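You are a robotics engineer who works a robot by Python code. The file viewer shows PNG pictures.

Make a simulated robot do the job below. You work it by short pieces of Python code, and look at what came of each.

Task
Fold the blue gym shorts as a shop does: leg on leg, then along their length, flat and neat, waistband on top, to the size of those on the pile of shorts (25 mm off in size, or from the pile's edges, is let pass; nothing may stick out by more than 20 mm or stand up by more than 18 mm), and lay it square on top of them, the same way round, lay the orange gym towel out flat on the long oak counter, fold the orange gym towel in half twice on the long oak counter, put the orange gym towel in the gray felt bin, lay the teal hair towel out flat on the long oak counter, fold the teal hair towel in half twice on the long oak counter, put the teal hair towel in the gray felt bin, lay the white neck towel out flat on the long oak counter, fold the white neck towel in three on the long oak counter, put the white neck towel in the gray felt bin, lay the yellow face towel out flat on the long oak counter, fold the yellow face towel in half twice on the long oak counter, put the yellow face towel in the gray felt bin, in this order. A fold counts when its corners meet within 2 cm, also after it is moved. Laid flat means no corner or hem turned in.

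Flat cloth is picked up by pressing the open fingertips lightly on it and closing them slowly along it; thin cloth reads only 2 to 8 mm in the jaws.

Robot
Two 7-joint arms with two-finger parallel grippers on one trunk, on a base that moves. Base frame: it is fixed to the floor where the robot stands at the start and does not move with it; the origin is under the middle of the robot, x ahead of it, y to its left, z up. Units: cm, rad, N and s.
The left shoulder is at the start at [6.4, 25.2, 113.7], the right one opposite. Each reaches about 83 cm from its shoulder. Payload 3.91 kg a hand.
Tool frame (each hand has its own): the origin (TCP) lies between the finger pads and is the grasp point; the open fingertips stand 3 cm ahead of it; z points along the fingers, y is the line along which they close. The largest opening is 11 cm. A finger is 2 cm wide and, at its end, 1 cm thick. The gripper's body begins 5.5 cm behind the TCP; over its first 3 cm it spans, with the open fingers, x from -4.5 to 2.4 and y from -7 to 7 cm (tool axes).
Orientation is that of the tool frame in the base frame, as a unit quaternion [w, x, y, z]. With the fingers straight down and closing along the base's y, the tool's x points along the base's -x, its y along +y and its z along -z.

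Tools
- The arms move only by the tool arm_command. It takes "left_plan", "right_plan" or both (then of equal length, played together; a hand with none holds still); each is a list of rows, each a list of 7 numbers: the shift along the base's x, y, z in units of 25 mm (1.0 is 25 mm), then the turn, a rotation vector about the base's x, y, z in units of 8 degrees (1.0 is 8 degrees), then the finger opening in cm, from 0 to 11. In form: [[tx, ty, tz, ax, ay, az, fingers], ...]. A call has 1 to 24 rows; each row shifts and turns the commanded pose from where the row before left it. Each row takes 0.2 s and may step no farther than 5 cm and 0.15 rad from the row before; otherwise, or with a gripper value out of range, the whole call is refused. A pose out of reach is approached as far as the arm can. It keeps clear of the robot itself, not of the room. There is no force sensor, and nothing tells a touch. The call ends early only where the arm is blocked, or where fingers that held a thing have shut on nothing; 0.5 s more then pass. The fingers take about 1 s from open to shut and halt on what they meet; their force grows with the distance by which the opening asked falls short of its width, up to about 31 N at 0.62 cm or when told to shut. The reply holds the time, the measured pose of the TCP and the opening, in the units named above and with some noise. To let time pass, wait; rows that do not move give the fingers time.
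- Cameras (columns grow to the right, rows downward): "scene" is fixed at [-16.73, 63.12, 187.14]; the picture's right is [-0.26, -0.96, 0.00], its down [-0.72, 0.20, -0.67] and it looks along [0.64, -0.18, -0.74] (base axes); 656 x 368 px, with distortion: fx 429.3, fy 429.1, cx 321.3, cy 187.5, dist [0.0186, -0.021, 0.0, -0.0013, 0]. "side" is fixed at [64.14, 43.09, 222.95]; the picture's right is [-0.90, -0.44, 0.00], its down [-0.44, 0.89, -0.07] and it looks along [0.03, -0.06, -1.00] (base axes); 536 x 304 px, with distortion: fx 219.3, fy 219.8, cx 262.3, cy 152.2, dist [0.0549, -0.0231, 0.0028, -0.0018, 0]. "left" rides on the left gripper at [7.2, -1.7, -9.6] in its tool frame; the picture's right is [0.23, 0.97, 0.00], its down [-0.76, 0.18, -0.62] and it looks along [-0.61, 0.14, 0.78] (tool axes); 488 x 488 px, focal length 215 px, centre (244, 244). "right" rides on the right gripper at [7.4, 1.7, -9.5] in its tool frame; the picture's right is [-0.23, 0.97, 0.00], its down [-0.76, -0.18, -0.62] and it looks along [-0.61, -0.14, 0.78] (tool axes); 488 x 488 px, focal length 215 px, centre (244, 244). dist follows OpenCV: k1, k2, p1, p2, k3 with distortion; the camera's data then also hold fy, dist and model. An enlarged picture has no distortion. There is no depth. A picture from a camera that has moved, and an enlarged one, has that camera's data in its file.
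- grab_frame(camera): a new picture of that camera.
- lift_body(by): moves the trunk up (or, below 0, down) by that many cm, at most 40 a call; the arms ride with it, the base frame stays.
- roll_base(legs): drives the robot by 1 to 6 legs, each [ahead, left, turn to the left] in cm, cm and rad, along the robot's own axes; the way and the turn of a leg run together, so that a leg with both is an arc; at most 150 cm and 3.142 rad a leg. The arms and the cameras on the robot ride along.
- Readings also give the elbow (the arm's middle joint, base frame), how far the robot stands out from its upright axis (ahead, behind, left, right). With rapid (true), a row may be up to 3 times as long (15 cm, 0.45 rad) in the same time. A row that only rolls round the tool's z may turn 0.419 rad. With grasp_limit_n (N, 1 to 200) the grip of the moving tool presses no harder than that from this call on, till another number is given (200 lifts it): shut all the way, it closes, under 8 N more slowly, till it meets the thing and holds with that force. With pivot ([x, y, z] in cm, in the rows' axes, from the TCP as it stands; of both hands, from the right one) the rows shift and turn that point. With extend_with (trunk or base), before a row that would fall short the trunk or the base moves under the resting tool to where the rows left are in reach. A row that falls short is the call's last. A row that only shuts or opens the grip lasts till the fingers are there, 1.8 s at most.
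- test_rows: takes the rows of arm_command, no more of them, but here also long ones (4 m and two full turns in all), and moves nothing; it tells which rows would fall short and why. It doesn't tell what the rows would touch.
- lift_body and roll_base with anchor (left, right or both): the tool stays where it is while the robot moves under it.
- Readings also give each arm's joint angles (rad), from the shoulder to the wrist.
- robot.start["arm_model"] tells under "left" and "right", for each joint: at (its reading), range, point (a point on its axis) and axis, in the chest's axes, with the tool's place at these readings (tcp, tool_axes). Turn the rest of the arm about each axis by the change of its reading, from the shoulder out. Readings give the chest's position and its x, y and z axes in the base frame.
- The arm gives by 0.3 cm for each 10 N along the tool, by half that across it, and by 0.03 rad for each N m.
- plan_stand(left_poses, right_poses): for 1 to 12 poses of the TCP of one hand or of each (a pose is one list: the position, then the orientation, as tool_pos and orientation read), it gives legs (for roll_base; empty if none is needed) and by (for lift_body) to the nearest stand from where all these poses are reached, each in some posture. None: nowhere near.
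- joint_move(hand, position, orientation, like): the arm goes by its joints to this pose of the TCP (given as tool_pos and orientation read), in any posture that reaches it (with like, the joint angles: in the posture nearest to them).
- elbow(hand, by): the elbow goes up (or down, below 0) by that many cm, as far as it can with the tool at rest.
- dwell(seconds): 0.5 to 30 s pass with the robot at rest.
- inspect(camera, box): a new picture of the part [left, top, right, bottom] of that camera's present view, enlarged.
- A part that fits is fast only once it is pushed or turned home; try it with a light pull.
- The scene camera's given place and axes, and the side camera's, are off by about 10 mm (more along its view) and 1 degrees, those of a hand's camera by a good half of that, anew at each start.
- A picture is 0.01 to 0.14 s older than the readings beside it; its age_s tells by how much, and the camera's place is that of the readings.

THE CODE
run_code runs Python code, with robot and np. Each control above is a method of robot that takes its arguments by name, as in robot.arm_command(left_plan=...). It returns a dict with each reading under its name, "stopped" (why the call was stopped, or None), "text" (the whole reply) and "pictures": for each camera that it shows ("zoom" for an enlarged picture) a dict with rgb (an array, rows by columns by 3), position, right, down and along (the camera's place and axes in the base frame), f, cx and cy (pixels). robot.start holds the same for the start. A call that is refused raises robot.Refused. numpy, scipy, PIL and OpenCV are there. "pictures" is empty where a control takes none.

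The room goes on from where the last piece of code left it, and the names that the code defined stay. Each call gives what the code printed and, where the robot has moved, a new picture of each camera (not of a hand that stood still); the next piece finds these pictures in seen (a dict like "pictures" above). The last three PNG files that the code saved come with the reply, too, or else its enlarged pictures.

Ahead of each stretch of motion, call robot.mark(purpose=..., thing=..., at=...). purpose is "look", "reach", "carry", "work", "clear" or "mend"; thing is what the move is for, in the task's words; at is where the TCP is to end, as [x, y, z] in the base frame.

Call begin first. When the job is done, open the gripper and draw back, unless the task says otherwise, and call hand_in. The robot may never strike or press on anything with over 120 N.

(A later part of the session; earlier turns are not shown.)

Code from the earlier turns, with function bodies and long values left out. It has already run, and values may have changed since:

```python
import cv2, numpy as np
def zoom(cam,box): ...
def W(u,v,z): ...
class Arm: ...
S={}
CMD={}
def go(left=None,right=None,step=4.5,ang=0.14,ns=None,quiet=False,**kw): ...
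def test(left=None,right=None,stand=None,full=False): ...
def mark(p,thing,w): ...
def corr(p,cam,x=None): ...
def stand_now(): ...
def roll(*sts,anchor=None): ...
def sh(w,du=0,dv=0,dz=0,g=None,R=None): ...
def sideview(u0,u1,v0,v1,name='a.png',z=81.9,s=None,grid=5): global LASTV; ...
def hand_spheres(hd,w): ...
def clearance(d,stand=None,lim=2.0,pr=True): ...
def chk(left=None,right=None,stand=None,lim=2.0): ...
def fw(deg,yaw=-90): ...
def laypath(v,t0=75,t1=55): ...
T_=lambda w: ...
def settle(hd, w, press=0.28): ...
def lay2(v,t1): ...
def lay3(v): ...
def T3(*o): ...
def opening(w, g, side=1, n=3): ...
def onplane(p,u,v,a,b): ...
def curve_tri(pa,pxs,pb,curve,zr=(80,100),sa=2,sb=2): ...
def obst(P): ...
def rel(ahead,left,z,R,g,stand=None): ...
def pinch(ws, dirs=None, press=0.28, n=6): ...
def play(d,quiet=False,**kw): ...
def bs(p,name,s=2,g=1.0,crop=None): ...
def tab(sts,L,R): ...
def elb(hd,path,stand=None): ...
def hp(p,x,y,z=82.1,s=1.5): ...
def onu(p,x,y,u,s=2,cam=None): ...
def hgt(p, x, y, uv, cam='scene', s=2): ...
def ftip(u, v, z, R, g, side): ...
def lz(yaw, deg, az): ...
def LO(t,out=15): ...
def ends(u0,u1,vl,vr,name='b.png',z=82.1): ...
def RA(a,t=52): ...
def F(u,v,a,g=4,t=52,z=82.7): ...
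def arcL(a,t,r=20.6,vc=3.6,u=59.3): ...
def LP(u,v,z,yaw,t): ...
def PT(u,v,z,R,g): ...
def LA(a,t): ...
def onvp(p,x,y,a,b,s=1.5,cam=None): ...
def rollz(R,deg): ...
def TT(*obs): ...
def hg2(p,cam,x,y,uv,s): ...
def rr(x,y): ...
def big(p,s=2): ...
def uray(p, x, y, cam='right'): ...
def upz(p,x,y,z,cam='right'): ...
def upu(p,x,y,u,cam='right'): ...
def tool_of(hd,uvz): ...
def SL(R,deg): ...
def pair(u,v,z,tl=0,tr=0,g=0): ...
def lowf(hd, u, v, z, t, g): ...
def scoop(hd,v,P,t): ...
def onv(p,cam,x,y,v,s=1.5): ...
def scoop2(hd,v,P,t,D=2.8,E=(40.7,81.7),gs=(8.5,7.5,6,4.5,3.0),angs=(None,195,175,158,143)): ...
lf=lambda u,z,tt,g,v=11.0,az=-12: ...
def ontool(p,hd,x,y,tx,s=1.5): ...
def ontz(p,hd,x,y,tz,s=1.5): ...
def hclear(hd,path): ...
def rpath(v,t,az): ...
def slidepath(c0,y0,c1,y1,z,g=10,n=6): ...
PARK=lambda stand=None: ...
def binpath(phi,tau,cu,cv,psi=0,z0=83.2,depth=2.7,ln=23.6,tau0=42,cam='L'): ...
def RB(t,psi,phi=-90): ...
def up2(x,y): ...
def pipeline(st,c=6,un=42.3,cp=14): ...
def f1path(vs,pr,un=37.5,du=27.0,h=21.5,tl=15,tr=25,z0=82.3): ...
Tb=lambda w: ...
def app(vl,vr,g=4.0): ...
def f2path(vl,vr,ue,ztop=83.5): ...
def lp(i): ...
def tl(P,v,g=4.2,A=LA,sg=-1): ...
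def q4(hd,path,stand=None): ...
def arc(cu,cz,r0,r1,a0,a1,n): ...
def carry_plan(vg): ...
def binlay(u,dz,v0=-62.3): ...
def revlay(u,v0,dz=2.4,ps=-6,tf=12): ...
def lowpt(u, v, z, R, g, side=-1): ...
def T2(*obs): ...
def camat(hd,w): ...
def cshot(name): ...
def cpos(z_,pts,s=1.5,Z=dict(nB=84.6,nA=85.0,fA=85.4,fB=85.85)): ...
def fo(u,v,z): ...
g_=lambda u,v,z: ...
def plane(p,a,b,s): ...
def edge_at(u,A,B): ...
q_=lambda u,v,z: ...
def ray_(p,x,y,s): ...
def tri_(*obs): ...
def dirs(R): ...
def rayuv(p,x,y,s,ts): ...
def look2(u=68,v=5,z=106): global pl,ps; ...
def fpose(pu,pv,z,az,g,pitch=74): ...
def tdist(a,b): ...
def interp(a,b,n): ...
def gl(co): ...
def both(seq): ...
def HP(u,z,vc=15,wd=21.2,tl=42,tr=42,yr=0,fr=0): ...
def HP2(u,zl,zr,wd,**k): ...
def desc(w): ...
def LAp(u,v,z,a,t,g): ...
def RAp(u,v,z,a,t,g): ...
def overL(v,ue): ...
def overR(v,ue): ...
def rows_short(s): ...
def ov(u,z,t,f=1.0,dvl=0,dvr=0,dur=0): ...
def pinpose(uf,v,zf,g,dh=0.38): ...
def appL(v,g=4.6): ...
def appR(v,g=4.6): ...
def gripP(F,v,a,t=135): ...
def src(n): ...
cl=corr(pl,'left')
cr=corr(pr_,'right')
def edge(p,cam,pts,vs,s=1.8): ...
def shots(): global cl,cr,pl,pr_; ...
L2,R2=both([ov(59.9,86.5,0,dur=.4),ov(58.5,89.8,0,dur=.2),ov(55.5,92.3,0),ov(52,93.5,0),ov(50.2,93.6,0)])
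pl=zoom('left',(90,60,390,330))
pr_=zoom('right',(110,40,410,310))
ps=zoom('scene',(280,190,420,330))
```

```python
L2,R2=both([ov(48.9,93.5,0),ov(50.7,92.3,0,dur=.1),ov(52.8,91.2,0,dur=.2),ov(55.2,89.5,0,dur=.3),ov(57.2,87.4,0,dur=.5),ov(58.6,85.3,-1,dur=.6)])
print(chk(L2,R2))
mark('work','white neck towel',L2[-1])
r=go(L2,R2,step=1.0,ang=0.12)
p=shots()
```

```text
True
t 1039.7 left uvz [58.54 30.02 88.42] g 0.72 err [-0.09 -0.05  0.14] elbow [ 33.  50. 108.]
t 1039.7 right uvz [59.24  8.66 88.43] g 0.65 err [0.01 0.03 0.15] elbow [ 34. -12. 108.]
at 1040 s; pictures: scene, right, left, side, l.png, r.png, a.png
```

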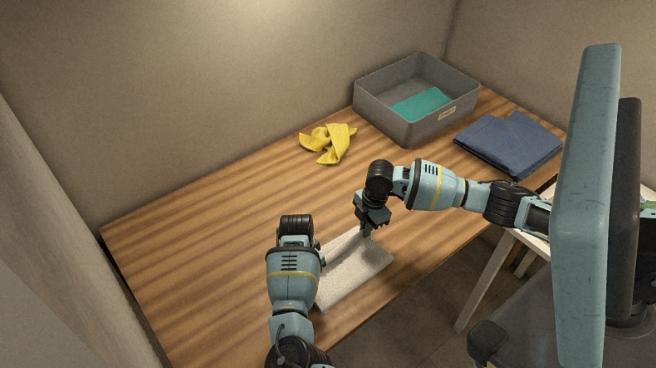

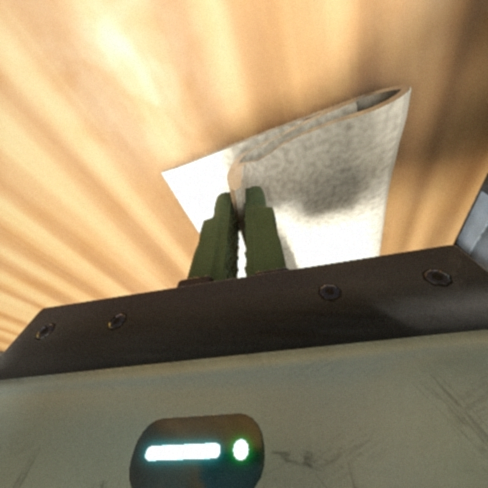

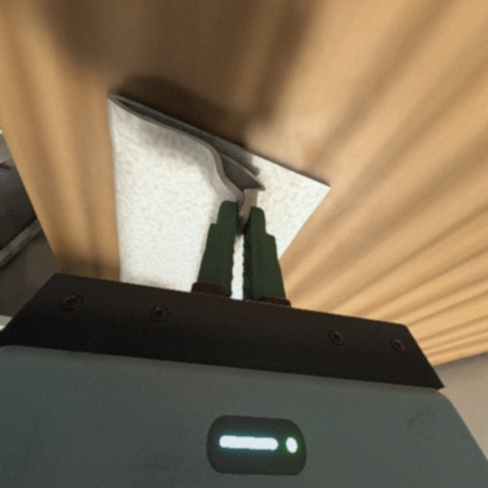

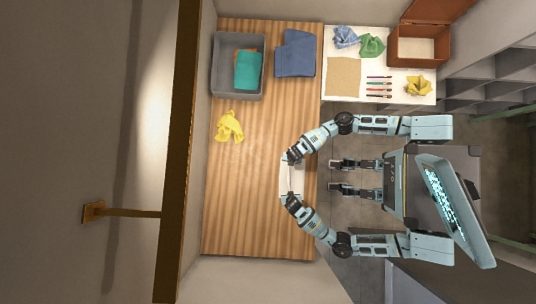

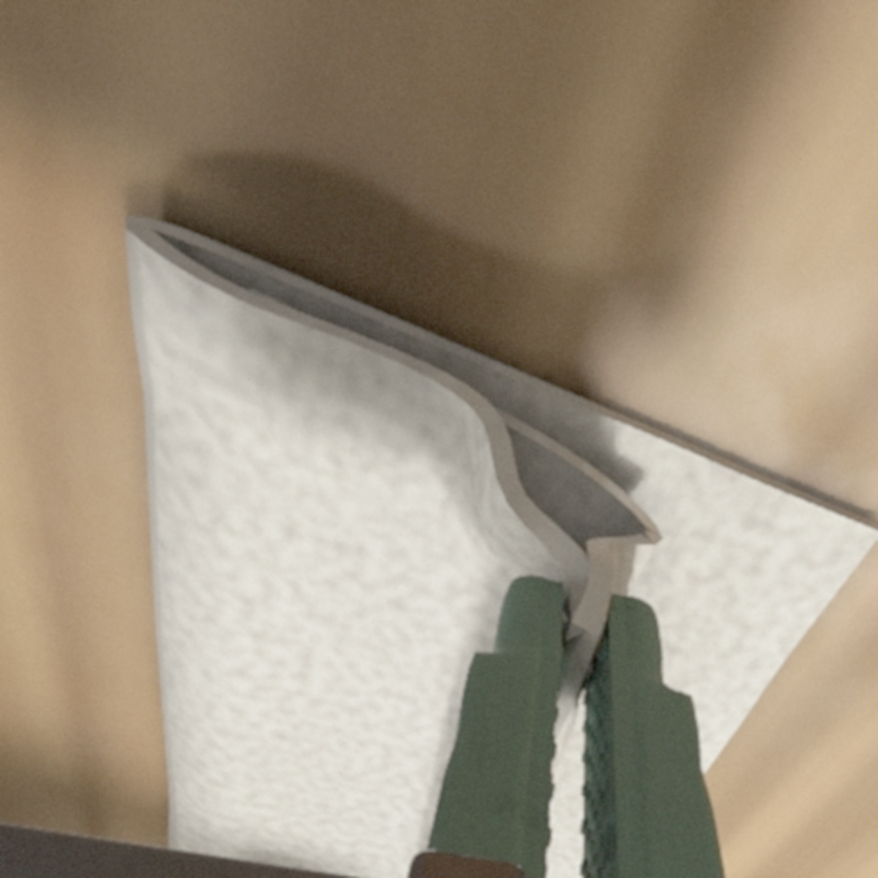

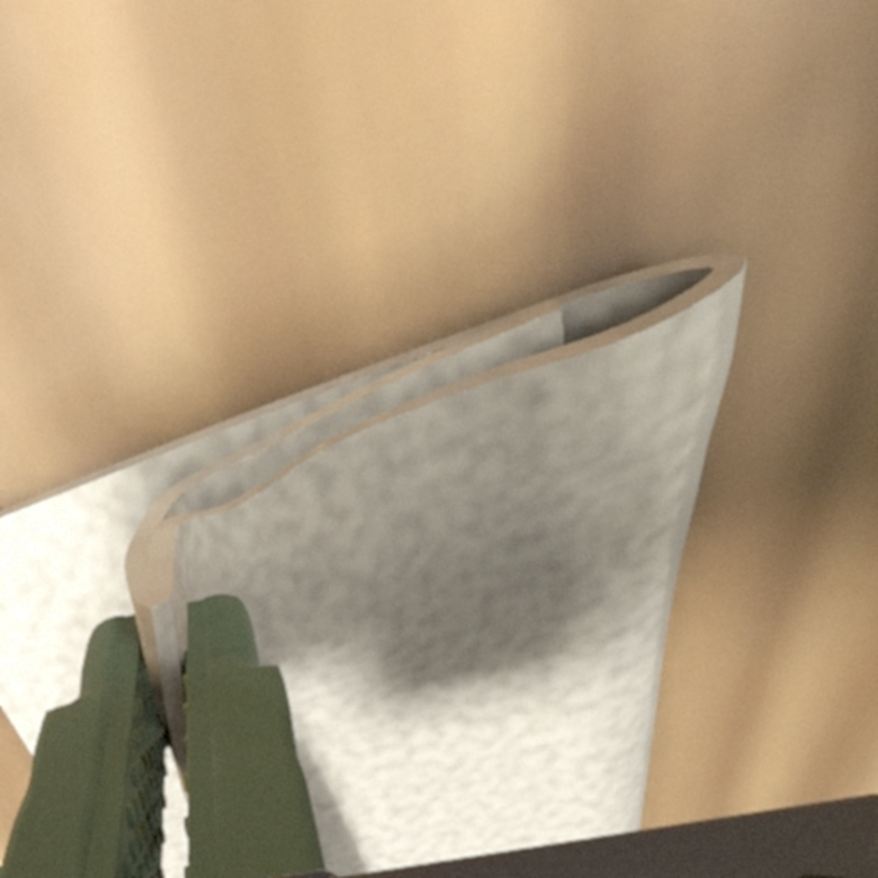

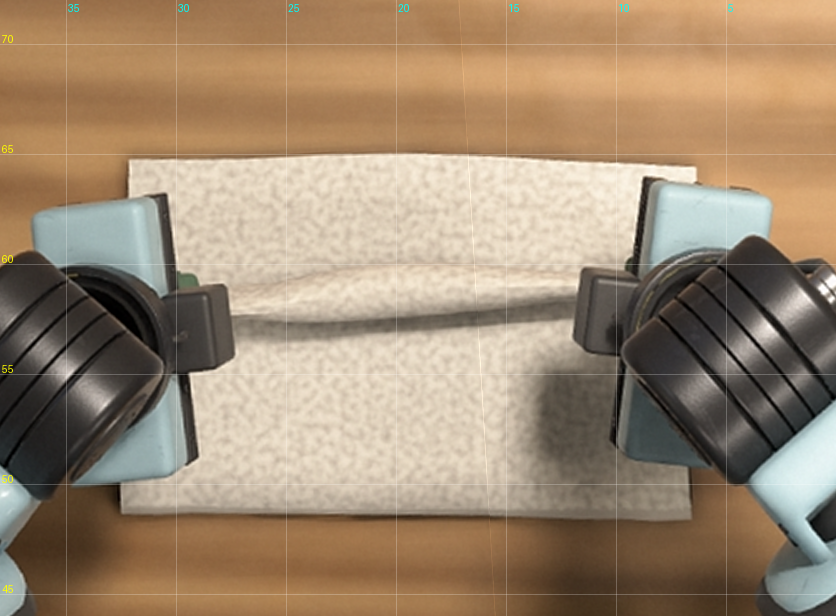

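```python
for nm,x,y in [('hem',248,290),('fold',128,222),('far',878,526)]:
    print('L',nm,[hp(cl,x,y,z,1.8).round(1).tolist() for z in (82.0,82.5,83.0)])
for nm,x,y in [('hem',562,310),('fold',746,260),('far',0,515)]:
    print('R',nm,[hp(cr,x,y,z,1.8).round(1).tolist() for z in (81.3,81.8,82.3)])
q=zoom('left',(95,80,177,162)); bs(q,'l.png',2,1.8)
```

```text
L hem [[50.6, 32.1], [50.8, 32.3], [51.0, 32.5]]
L fold [[48.5, 32.5], [48.7, 32.7], [49.0, 32.8]]
L far [[64.5, 32.3], [64.3, 32.5], [64.0, 32.7]]
R hem [[50.7, 6.8], [50.9, 6.6], [51.1, 6.4]]
R fold [[47.6, 7.1], [47.9, 6.9], [48.2, 6.8]]
R far [[62.2, 6.5], [62.0, 6.3], [61.8, 6.1]]
at 1040 s; pictures: l.png
```

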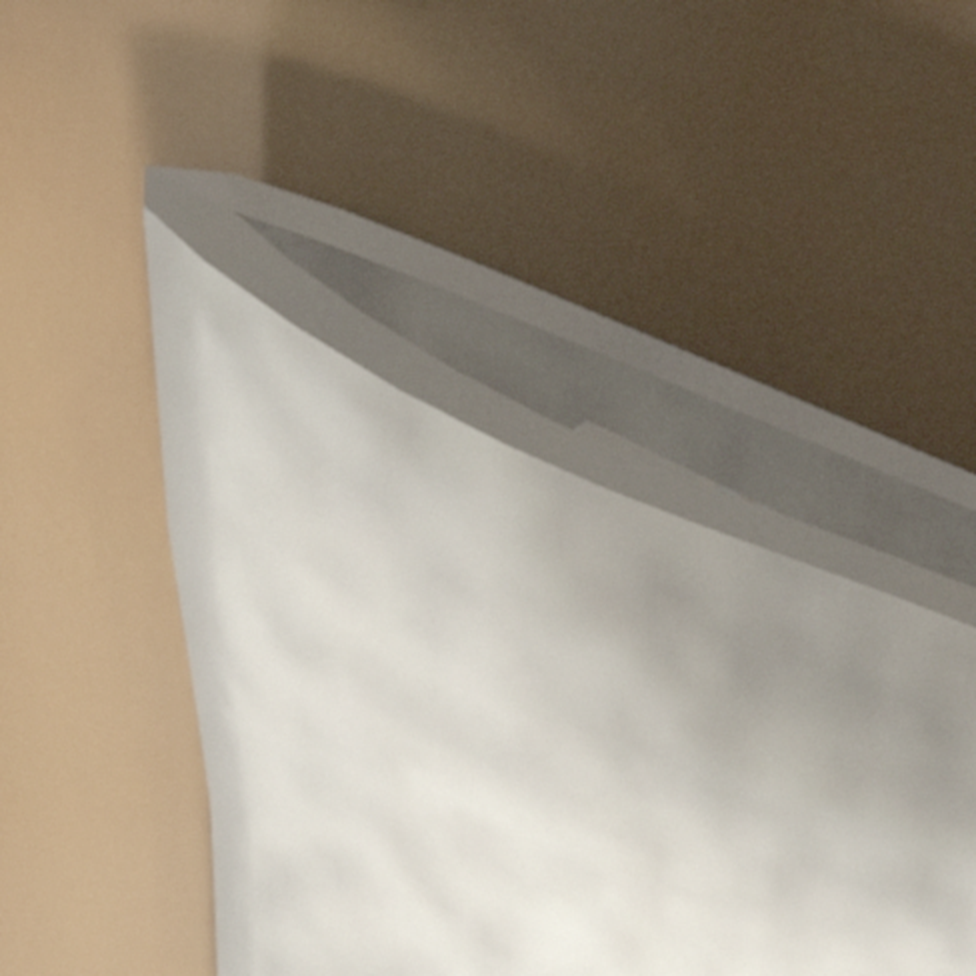

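```python
a0,b0=ov(59.3,84.5,-1,dur=.6); a,b=ov(59.4,83.6,-1,dur=.6)
L2=[a0,a]+opening(a,5.4,-1,4);R2=[b0,b]+opening(b,5.4,+1,4)
print(chk(L2,R2))
mark('work','white neck towel',a)
r=go(L2,R2,step=1.0,ang=0.12)
p=shots()
```

```text
True
t 1041.6 left uvz [61.63 30.29 86.62] g 5.42 err [-0.13 -0.06  0.1 ] elbow [ 34.  47. 108.]
t 1041.6 right uvz [62.35  8.32 86.65] g 5.45 err [-0.01 -0.02  0.13] elbow [ 35.  -8. 109.]
at 1042 s; pictures: scene, right, left, side, l.png, r.png, a.png
```

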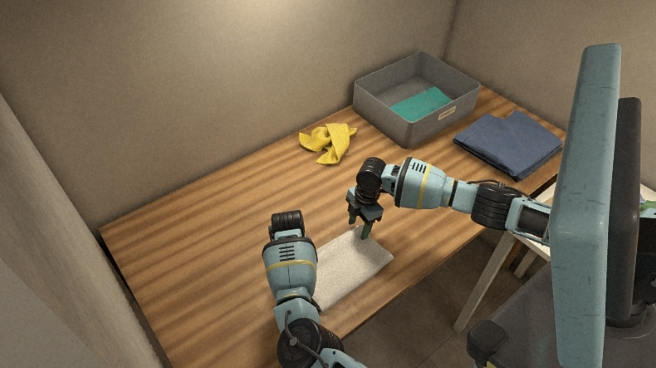

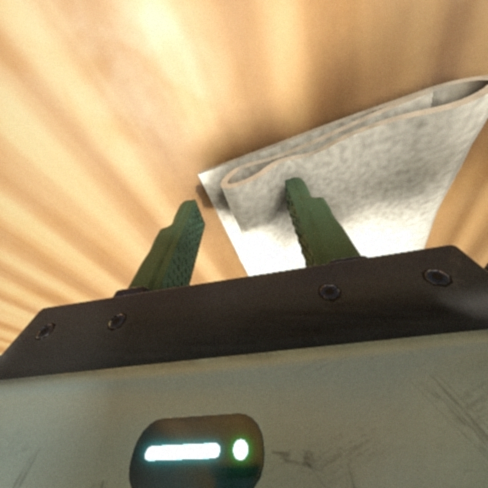

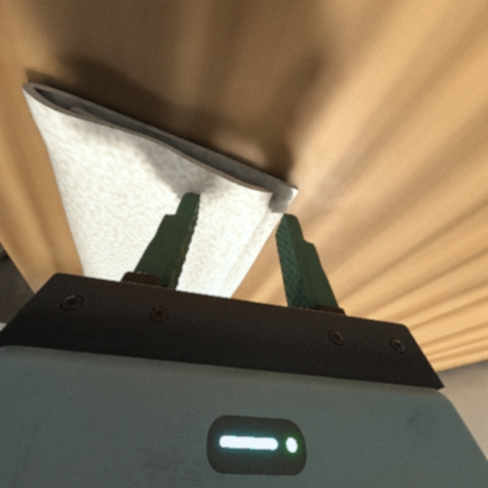

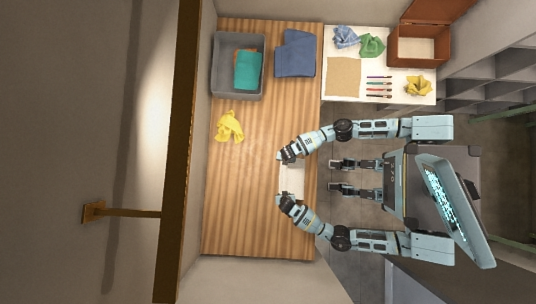

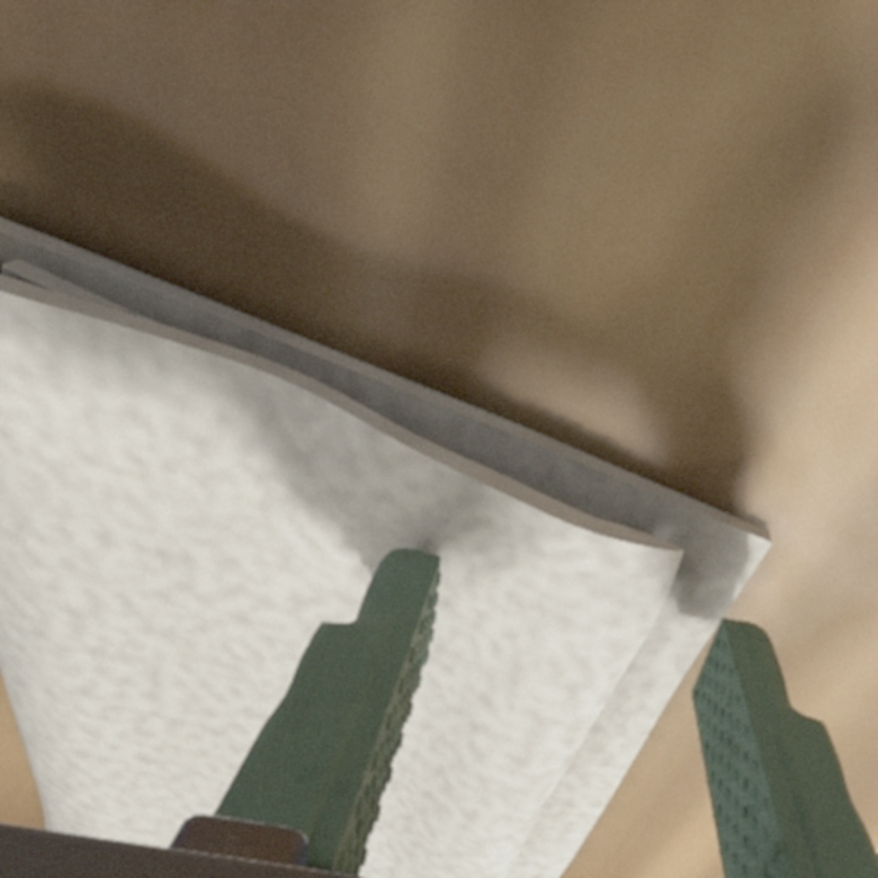

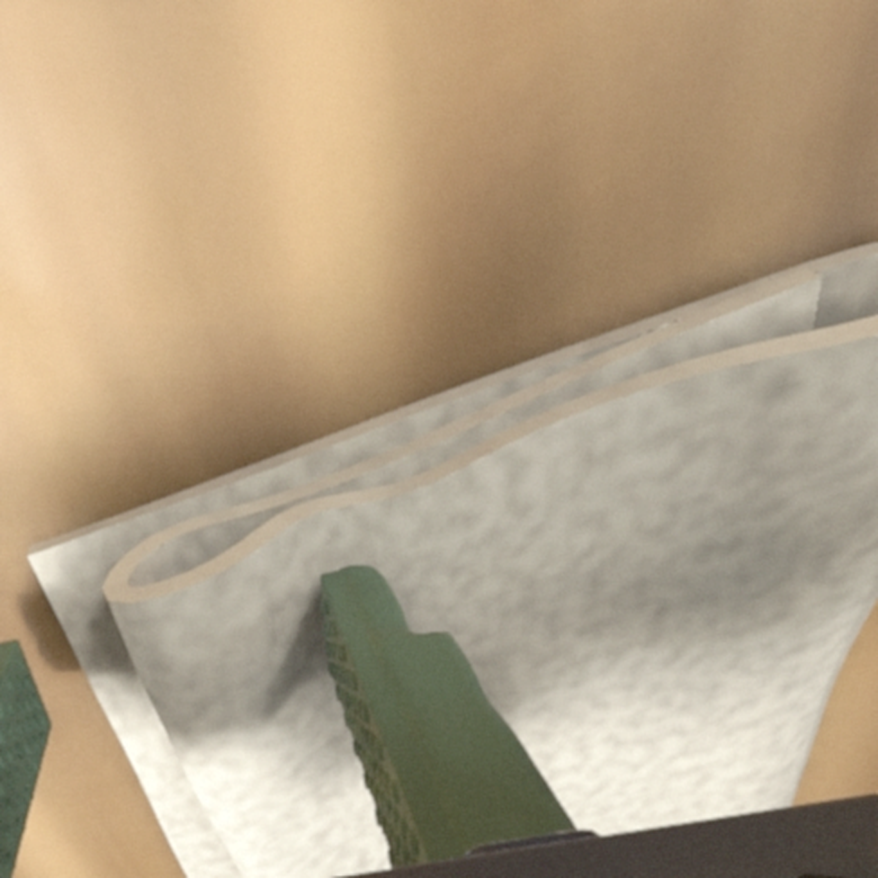

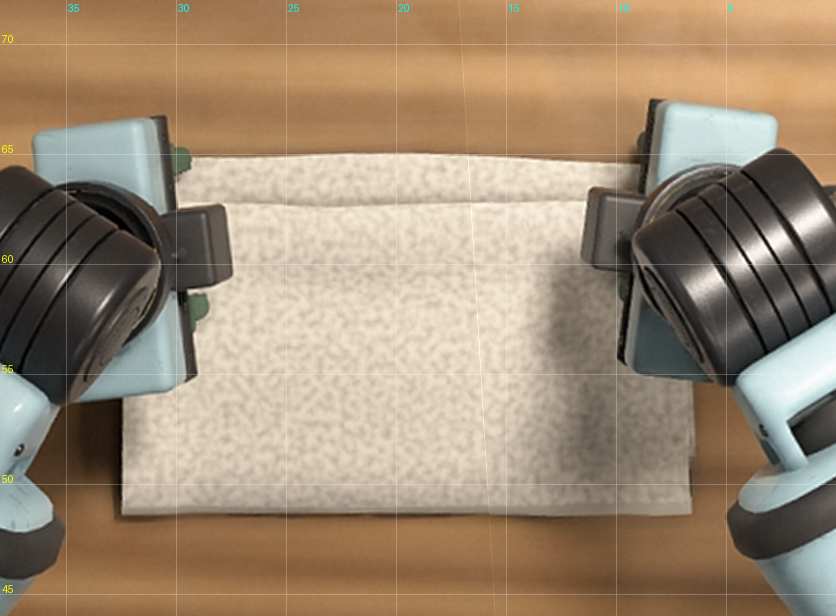

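```python
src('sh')
wl,wr=CMD['left'],CMD['right']
def shf(w,du,dv,dz,g=None): return [w[0]+W(du,dv,dz)-W(0,0,0),w[1],w[2] if g is None else g]
L2=[shf(wl,0,0,-0.55),shf(wl,1.6,0,-0.55)];R2=[shf(wr,0,0,-0.55),shf(wr,1.6,0,-0.55)]
print(chk(L2,R2))
mark('work','white neck towel',L2[-1])
r=go(L2,R2,step=0.4,ang=0.12)
def shots():
    global pl,pr_,cl,cr
    pl=zoom('left',(0,30,330,290)); bs(pl,'l.png',1.8,1.8)
    pr_=zoom('right',(158,30,488,290)); bs(pr_,'r.png',1.8,1.5)
    cl=corr(pl,'left');cr=corr(pr_,'right')
    return sideview(44,72,0,38,'a.png')
p=shots()
```

```text
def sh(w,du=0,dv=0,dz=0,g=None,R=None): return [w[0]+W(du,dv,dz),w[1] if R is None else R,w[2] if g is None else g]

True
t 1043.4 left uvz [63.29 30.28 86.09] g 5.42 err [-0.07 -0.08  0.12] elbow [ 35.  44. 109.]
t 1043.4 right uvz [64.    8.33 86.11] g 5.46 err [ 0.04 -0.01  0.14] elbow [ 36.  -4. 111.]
at 1044 s; pictures: scene, right, left, side, l.png, r.png, a.png
```

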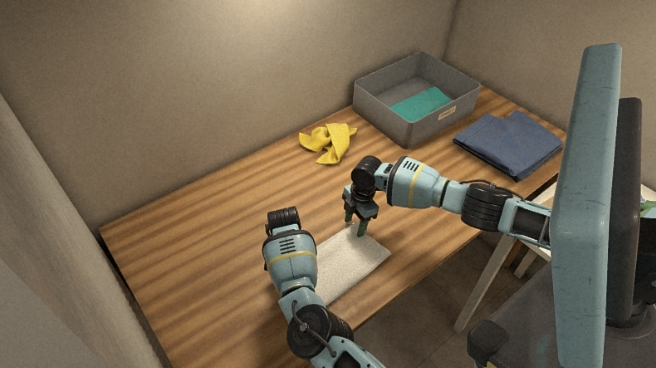

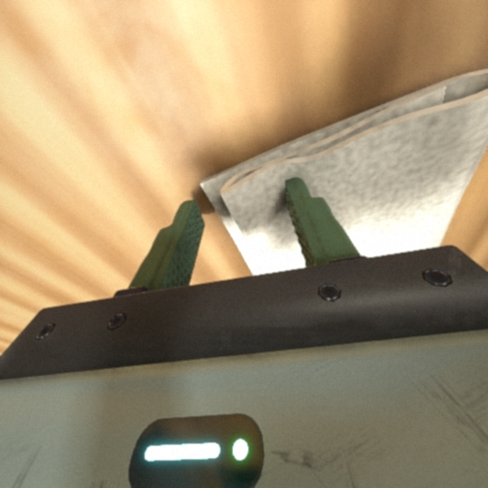

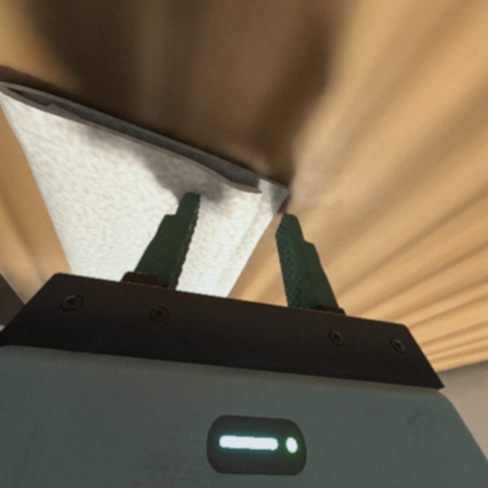

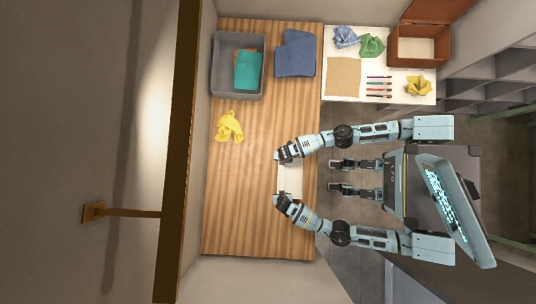

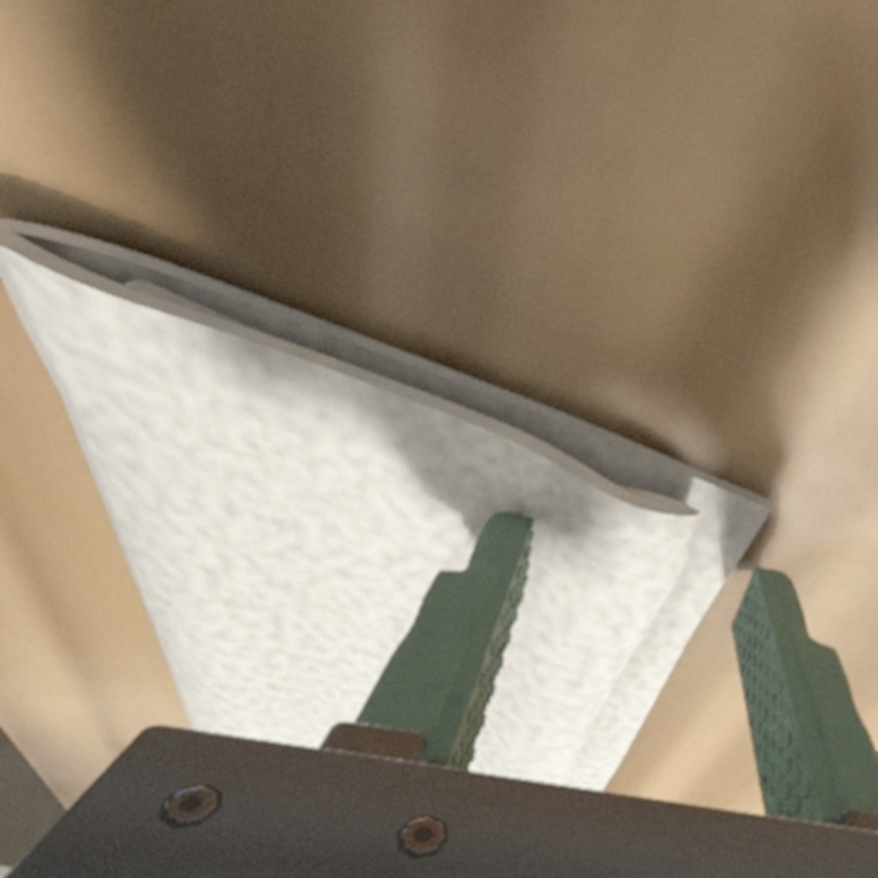

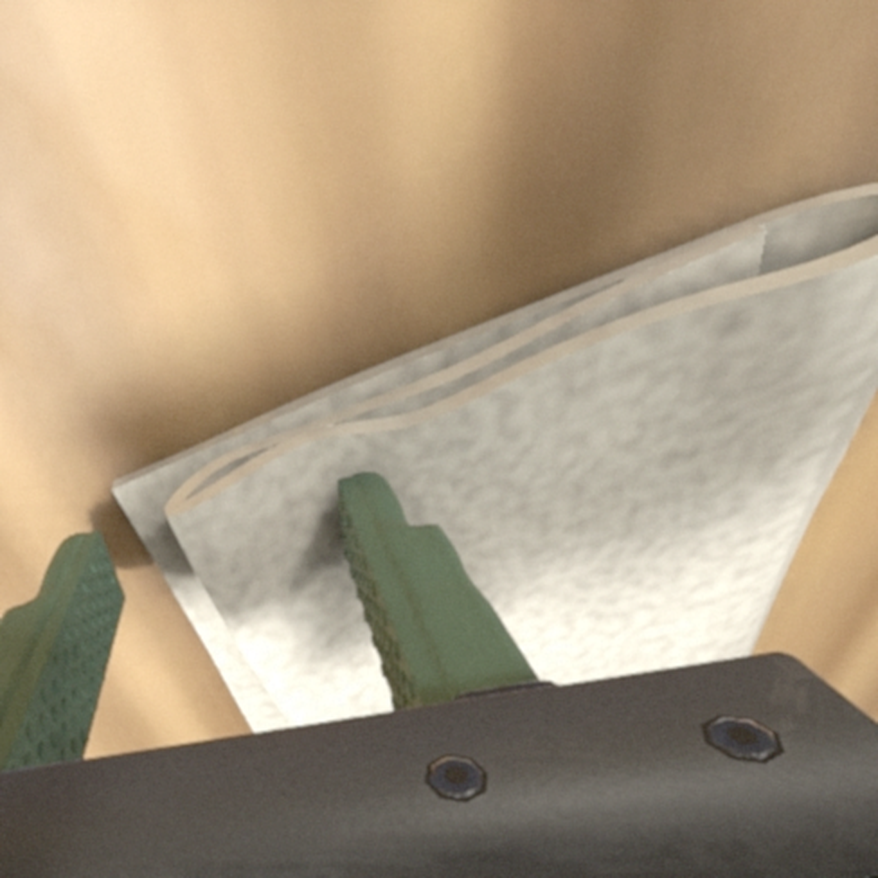

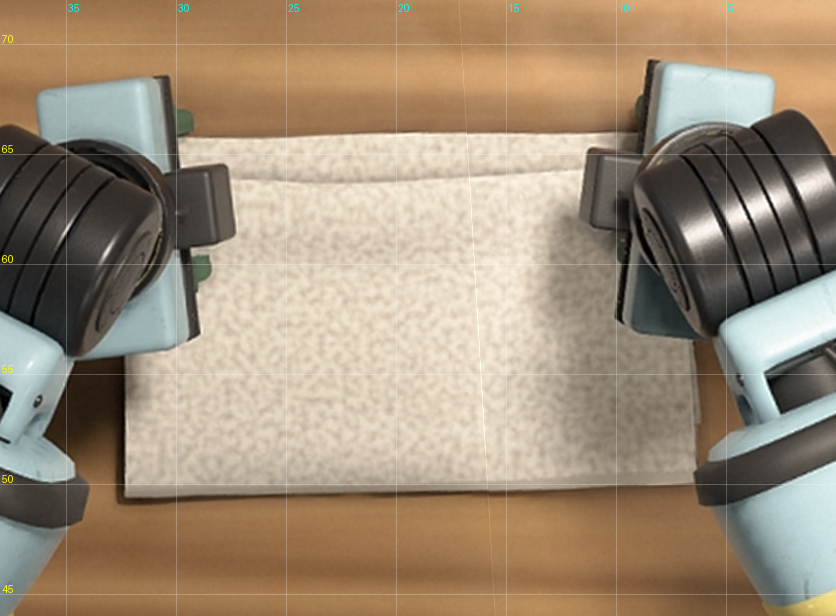

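```python
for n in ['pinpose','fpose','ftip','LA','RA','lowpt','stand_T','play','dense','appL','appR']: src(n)
print(stand_now(), S['trunk travel left (down, up)'], S['stands out'])
for nm,x,y in [('hem',128,282),('apex',696,513),('far',770,508)]:
    print('L',nm,[hp(cl,x,y,z,1.8).round(1).tolist() for z in (82.0,82.5,83.0)])
for nm,x,y in [('hem',765,228),('apex',166,510),('far',112,488)]:
    print('R',nm,[hp(cr,x,y,z,1.8).round(1).tolist() for z in (81.3,81.8,82.3)])
```

```text
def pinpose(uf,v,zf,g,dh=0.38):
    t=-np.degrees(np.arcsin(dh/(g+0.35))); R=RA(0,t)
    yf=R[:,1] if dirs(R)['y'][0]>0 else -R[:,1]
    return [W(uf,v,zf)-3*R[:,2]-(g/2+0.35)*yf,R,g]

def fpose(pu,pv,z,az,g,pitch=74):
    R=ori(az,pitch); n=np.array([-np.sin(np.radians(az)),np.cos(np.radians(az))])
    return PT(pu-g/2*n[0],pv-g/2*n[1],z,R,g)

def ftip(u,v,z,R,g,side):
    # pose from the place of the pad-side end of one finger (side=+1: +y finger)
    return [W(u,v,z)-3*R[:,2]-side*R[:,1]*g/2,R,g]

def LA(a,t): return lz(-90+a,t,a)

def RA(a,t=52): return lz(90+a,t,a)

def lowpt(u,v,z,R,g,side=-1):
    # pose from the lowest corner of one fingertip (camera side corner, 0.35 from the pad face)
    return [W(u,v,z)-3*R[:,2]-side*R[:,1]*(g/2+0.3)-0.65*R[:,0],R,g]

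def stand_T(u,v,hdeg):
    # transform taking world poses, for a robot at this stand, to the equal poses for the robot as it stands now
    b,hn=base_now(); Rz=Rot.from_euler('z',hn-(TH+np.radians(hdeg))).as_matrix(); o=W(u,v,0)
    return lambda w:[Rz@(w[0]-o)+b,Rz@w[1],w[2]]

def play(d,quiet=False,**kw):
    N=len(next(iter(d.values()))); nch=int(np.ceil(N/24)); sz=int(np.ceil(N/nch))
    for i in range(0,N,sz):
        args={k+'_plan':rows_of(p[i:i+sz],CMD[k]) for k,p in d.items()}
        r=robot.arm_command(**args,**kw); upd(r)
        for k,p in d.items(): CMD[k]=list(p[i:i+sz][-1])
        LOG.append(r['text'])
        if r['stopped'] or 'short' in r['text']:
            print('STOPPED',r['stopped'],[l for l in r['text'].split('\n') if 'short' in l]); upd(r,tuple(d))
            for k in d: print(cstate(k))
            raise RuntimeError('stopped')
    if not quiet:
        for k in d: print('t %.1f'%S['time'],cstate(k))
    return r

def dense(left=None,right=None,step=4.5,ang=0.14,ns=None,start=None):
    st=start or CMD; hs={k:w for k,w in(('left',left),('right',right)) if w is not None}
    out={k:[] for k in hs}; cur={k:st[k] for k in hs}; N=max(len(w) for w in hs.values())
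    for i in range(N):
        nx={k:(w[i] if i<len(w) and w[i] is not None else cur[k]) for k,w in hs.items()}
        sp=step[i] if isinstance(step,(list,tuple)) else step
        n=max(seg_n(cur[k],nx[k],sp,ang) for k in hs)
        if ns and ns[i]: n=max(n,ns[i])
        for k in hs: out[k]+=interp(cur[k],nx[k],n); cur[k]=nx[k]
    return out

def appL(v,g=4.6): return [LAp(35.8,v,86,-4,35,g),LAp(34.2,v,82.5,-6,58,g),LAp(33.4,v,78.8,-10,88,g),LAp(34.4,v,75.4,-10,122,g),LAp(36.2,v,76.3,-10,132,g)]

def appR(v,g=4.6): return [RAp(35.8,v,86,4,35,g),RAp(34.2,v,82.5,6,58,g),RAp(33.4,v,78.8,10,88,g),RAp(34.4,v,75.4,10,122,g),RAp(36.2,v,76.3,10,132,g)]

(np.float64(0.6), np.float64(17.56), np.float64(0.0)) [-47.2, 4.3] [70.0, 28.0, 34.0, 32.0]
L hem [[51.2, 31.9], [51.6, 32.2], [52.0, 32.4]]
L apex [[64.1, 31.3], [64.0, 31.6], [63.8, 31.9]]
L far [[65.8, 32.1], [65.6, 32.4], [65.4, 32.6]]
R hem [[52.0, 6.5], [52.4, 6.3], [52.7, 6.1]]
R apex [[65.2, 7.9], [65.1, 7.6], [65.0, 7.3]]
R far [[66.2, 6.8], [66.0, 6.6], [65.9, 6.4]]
at 1044 s; pictures: none, as the robot has not moved
```

```python
def stoppose(hd,uf,v,zf,g,zn):
    t=-np.degrees(np.arcsin((zn-zf)/g)); R=RA(0,t) if hd=='right' else LA(0,t)
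    yf=R[:,1] if (R[:,1]@W(1,0,0))>0 else -R[:,1]
    return [W(uf,v,zf)-3*R[:,2]-(g/2)*yf,R,g]
for st in [(6,17.6,0),(10,17.6,0),(14,17.6,0)]:
    for g in (5,3.8,2.7):
        print(st,g,test([stoppose('left',65.8,28.5,81.95,g,83.05)],[stoppose('right',66.1,10,82.05,g,83.1)],st)[:150])
    print(st,'edge',test([LAp(43.5,28.5,81.8,0,0,0)],[RAp(43.5,10,81.8,0,0,0)],st)[:150])
    print(st,'far',test([LAp(79,28.5,81.8,0,10,0)],[RAp(79,10,81.8,0,10,0)],st)[:150])
```

```text
(6, 17.6, 0) 5 every row is in reach
(6, 17.6, 0) 3.8 left hand would fall short: row 1 (row 1: the arm is stretched; short by 0.8 cm and 0.07 rad; the last pose is in reach with the trunk moved by -10.0 
(6, 17.6, 0) 2.7 left hand would fall short: row 1 (row 1: the arm is stretched; short by 2.3 cm and 0.279 rad; the last pose is in reach with the trunk moved by -10.0
(6, 17.6, 0) edge every row is in reach
(6, 17.6, 0) far left hand would fall short: row 1 (row 1: the arm is stretched; short by 7.4 cm and 0.175 rad; the last pose is in reach with the trunk moved by -10.0
(10, 17.6, 0) 5 every row is in reach
(10, 17.6, 0) 3.8 every row is in reach
(10, 17.6, 0) 2.7 right hand would fall short: row 1 (row 1: the arm is stretched; short by 3.2 cm and 0.192 rad; the last pose is in reach with the trunk moved by -10.
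(10, 17.6, 0) edge every row is in reach
(10, 17.6, 0) far left hand would fall short: row 1 (row 1: the arm is stretched; short by 2.6 cm and 0.105 rad; the last pose is in reach with the trunk moved by -15.0
(14, 17.6, 0) 5 every row is in reach
(14, 17.6, 0) 3.8 every row is in reach
(14, 17.6, 0) 2.7 every row is in reach
(14, 17.6, 0) edge every row is in reach
(14, 17.6, 0) far every row is in reach
at 1044 s; pictures: scene, side
```

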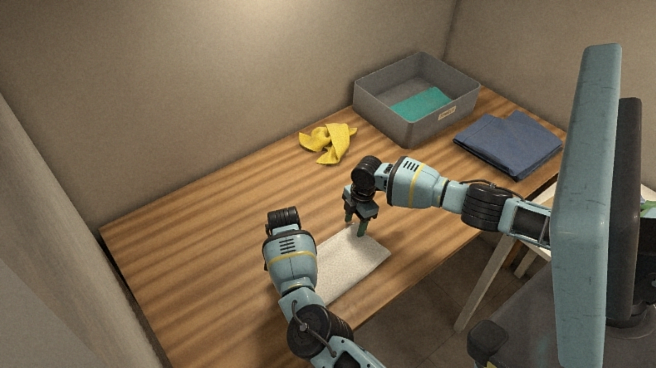

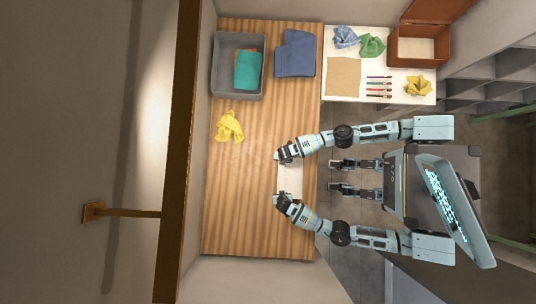

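```python
wl,wr=CMD['left'],CMD['right']
mark('mend','white neck towel',sh(wl,dz=1.6))
r=go([sh(wl,dz=1.6,du=-0.2)],[sh(wr,dz=1.6,du=-0.2)],step=1.0,quiet=True)
r=roll((14,17.6,0),anchor='both')
p=sideview(44,72,0,38,'a.png')
```

```text
t 1047.8 None stand (np.float64(14.02), np.float64(17.6), np.float64(-0.11)) chest [ 15.6  17.6 122.3]
left uvz [63.13 30.42 87.69] g 5.42 err [0. 0. 0.] elbow [ 43.  56. 104.]
right uvz [63.81  8.42 87.75] g 5.45 err [0. 0. 0.] elbow [ 44. -17. 104.]
at 1048 s; pictures: scene, right, left, side, a.png
```

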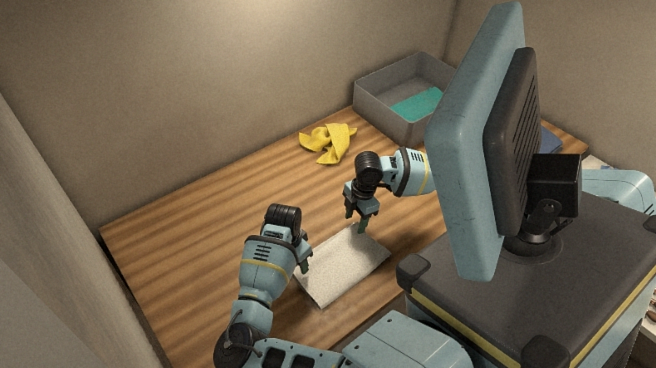

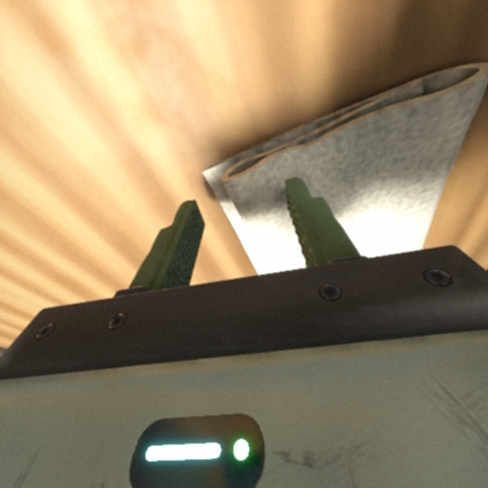

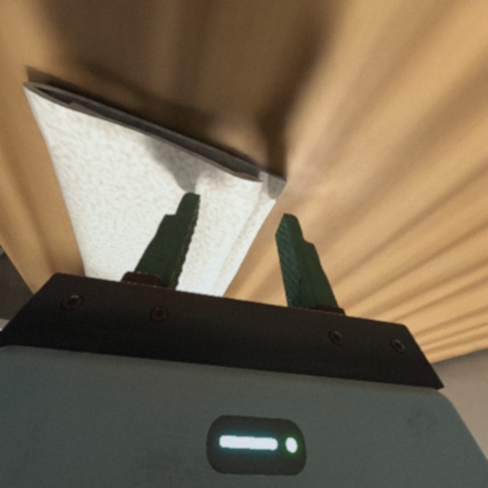

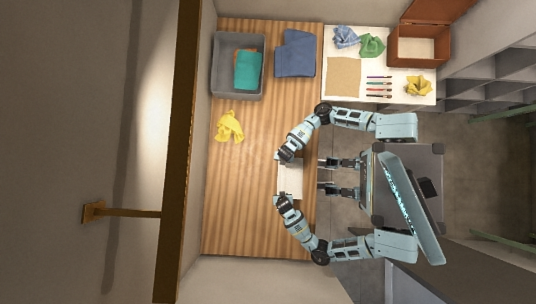

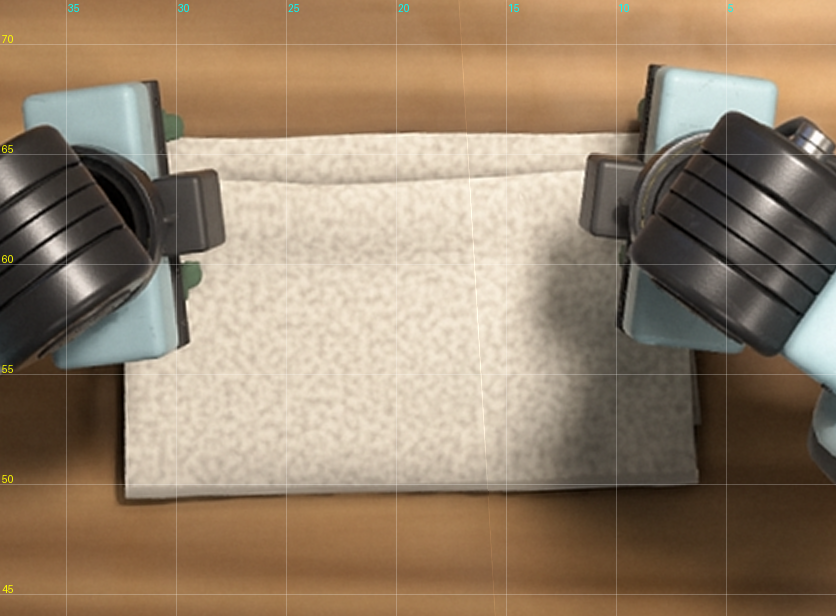

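```python
def SP(g,dz=0,znl=83.05,znr=83.1): return sh(stoppose('left',65.85,28.0,81.95,g,znl),dz=dz),sh(stoppose('right',66.1,10.5,82.05,g,znr),dz=dz)
L2,R2=both([SP(5,1.2),SP(5),SP(4.6),SP(4.2),SP(3.8)])
print(chk(L2,R2))
mark('work','white neck towel',L2[-1])
r=go(L2,R2,step=[2,0.5,0.4,0.4,0.4],ang=0.1)
p=shots()
```

```text
True
t 1050.4 left uvz [64.92 28.03 85.43] g 3.64 err [0.02 0.03 0.06] elbow [ 47.  47. 106.]
t 1050.4 right uvz [65.1  10.53 85.45] g 3.70 err [-0.01  0.03 -0.01] elbow [ 47.  -9. 106.]
at 1050 s; pictures: scene, right, left, side, l.png, r.png, a.png
```

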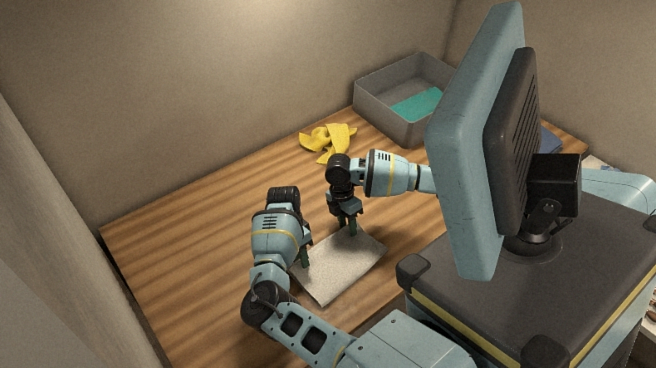

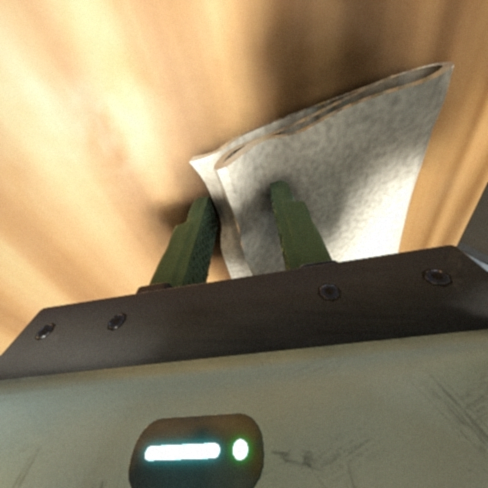

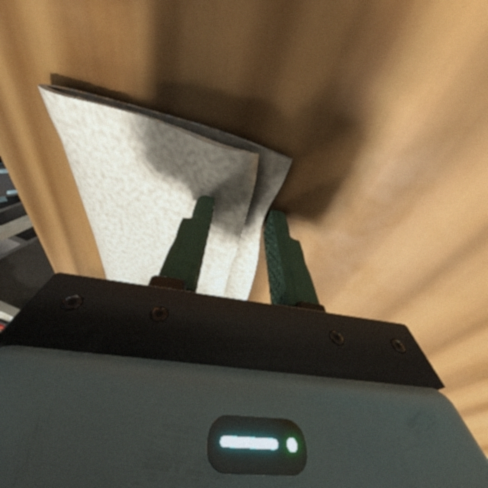

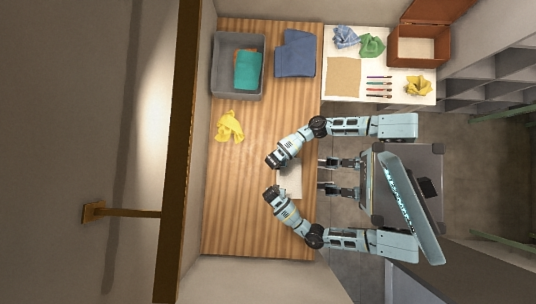

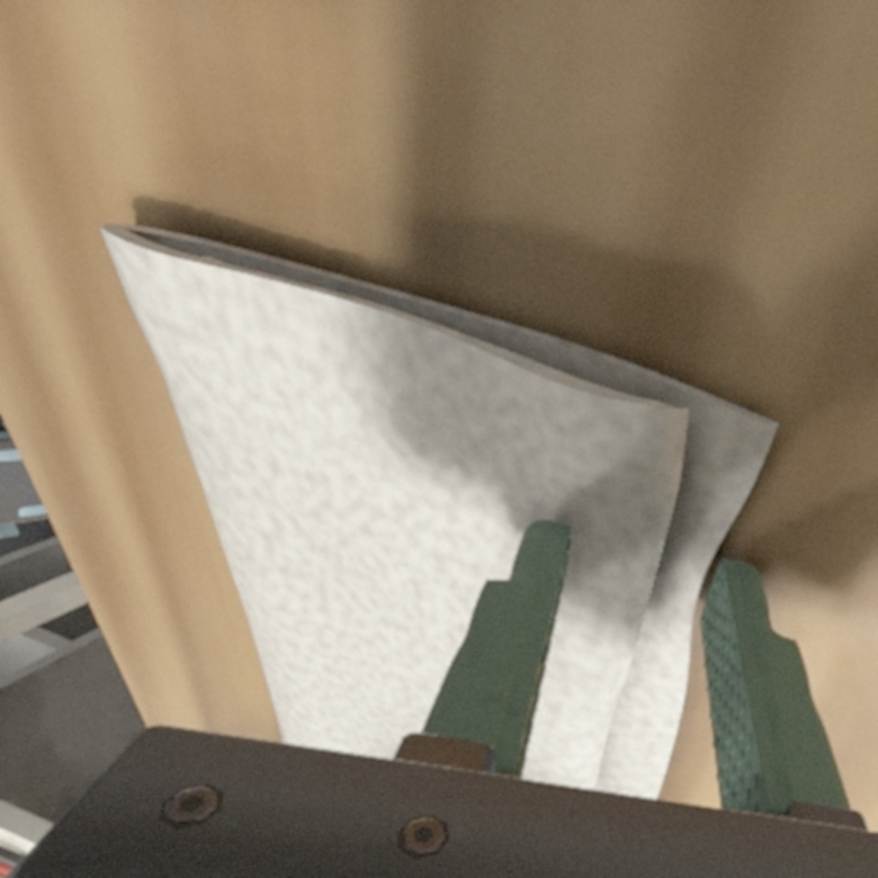

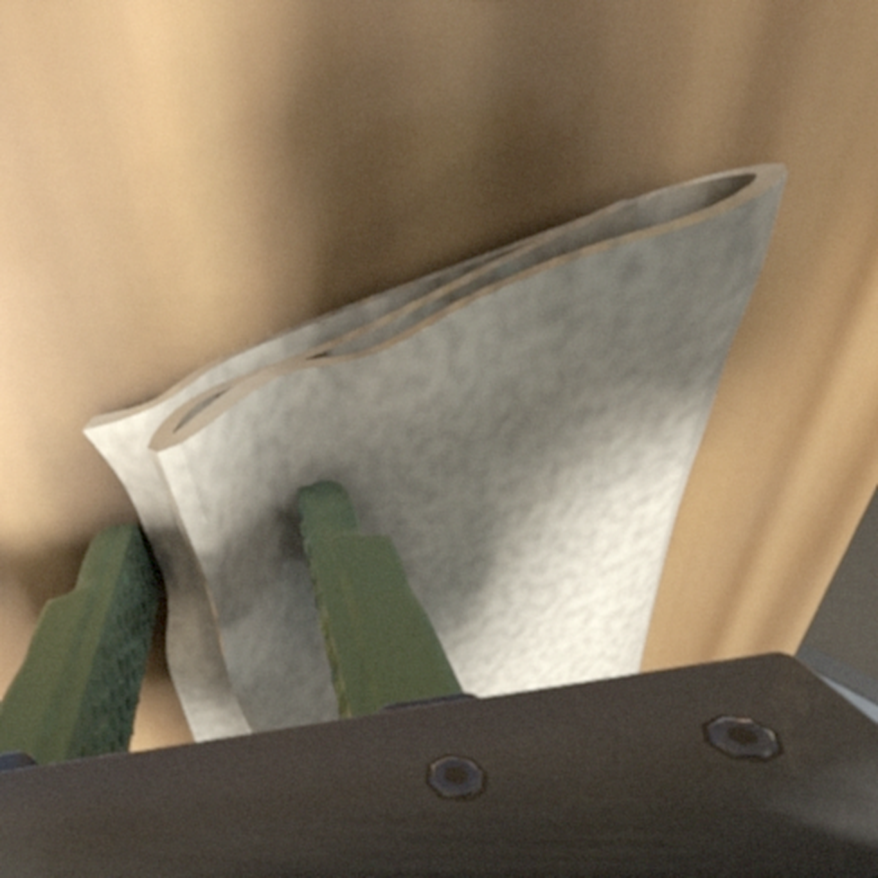

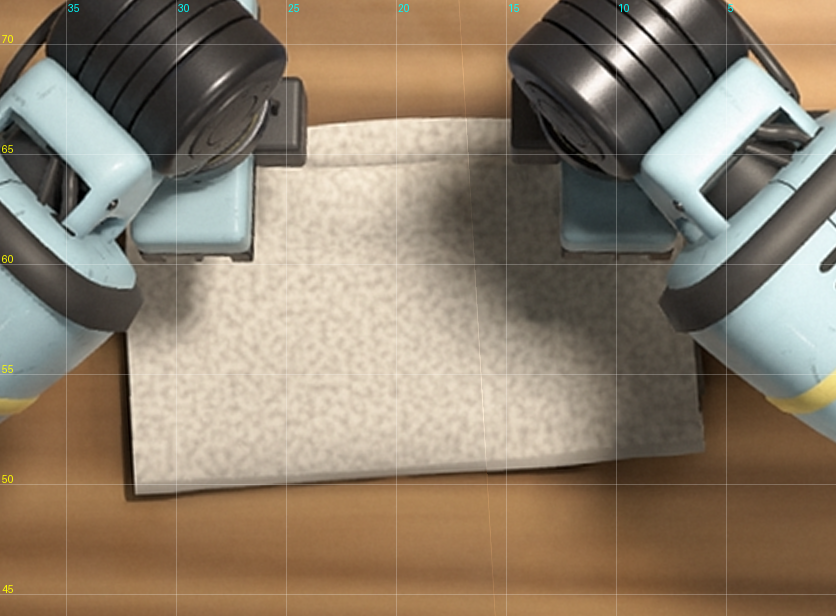

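```python
wl,wr=CMD['left'],CMD['right']
L2=[sh(wl,dz=2.2,du=0.3),LAp(65.6,27.5,84.0,0,0,0)];R2=[sh(wr,dz=2.2,du=0.3),RAp(66.8,11.0,84.0,0,0,0)]
print(chk(L2,R2))
mark('mend','white neck towel',L2[-1])
r=go(L2,R2,step=1.0,ang=0.1)
p=shots()
```

```text
True
t 1052.1 left uvz [65.64 27.46 87.01] g 0.00 err [ 0.04 -0.04  0.01] elbow [ 45.  51. 105.]
t 1052.1 right uvz [66.84 11.03 86.94] g 0.00 err [ 0.04  0.03 -0.06] elbow [ 46. -12. 105.]
at 1052 s; pictures: scene, right, left, side, l.png, r.png, a.png
```

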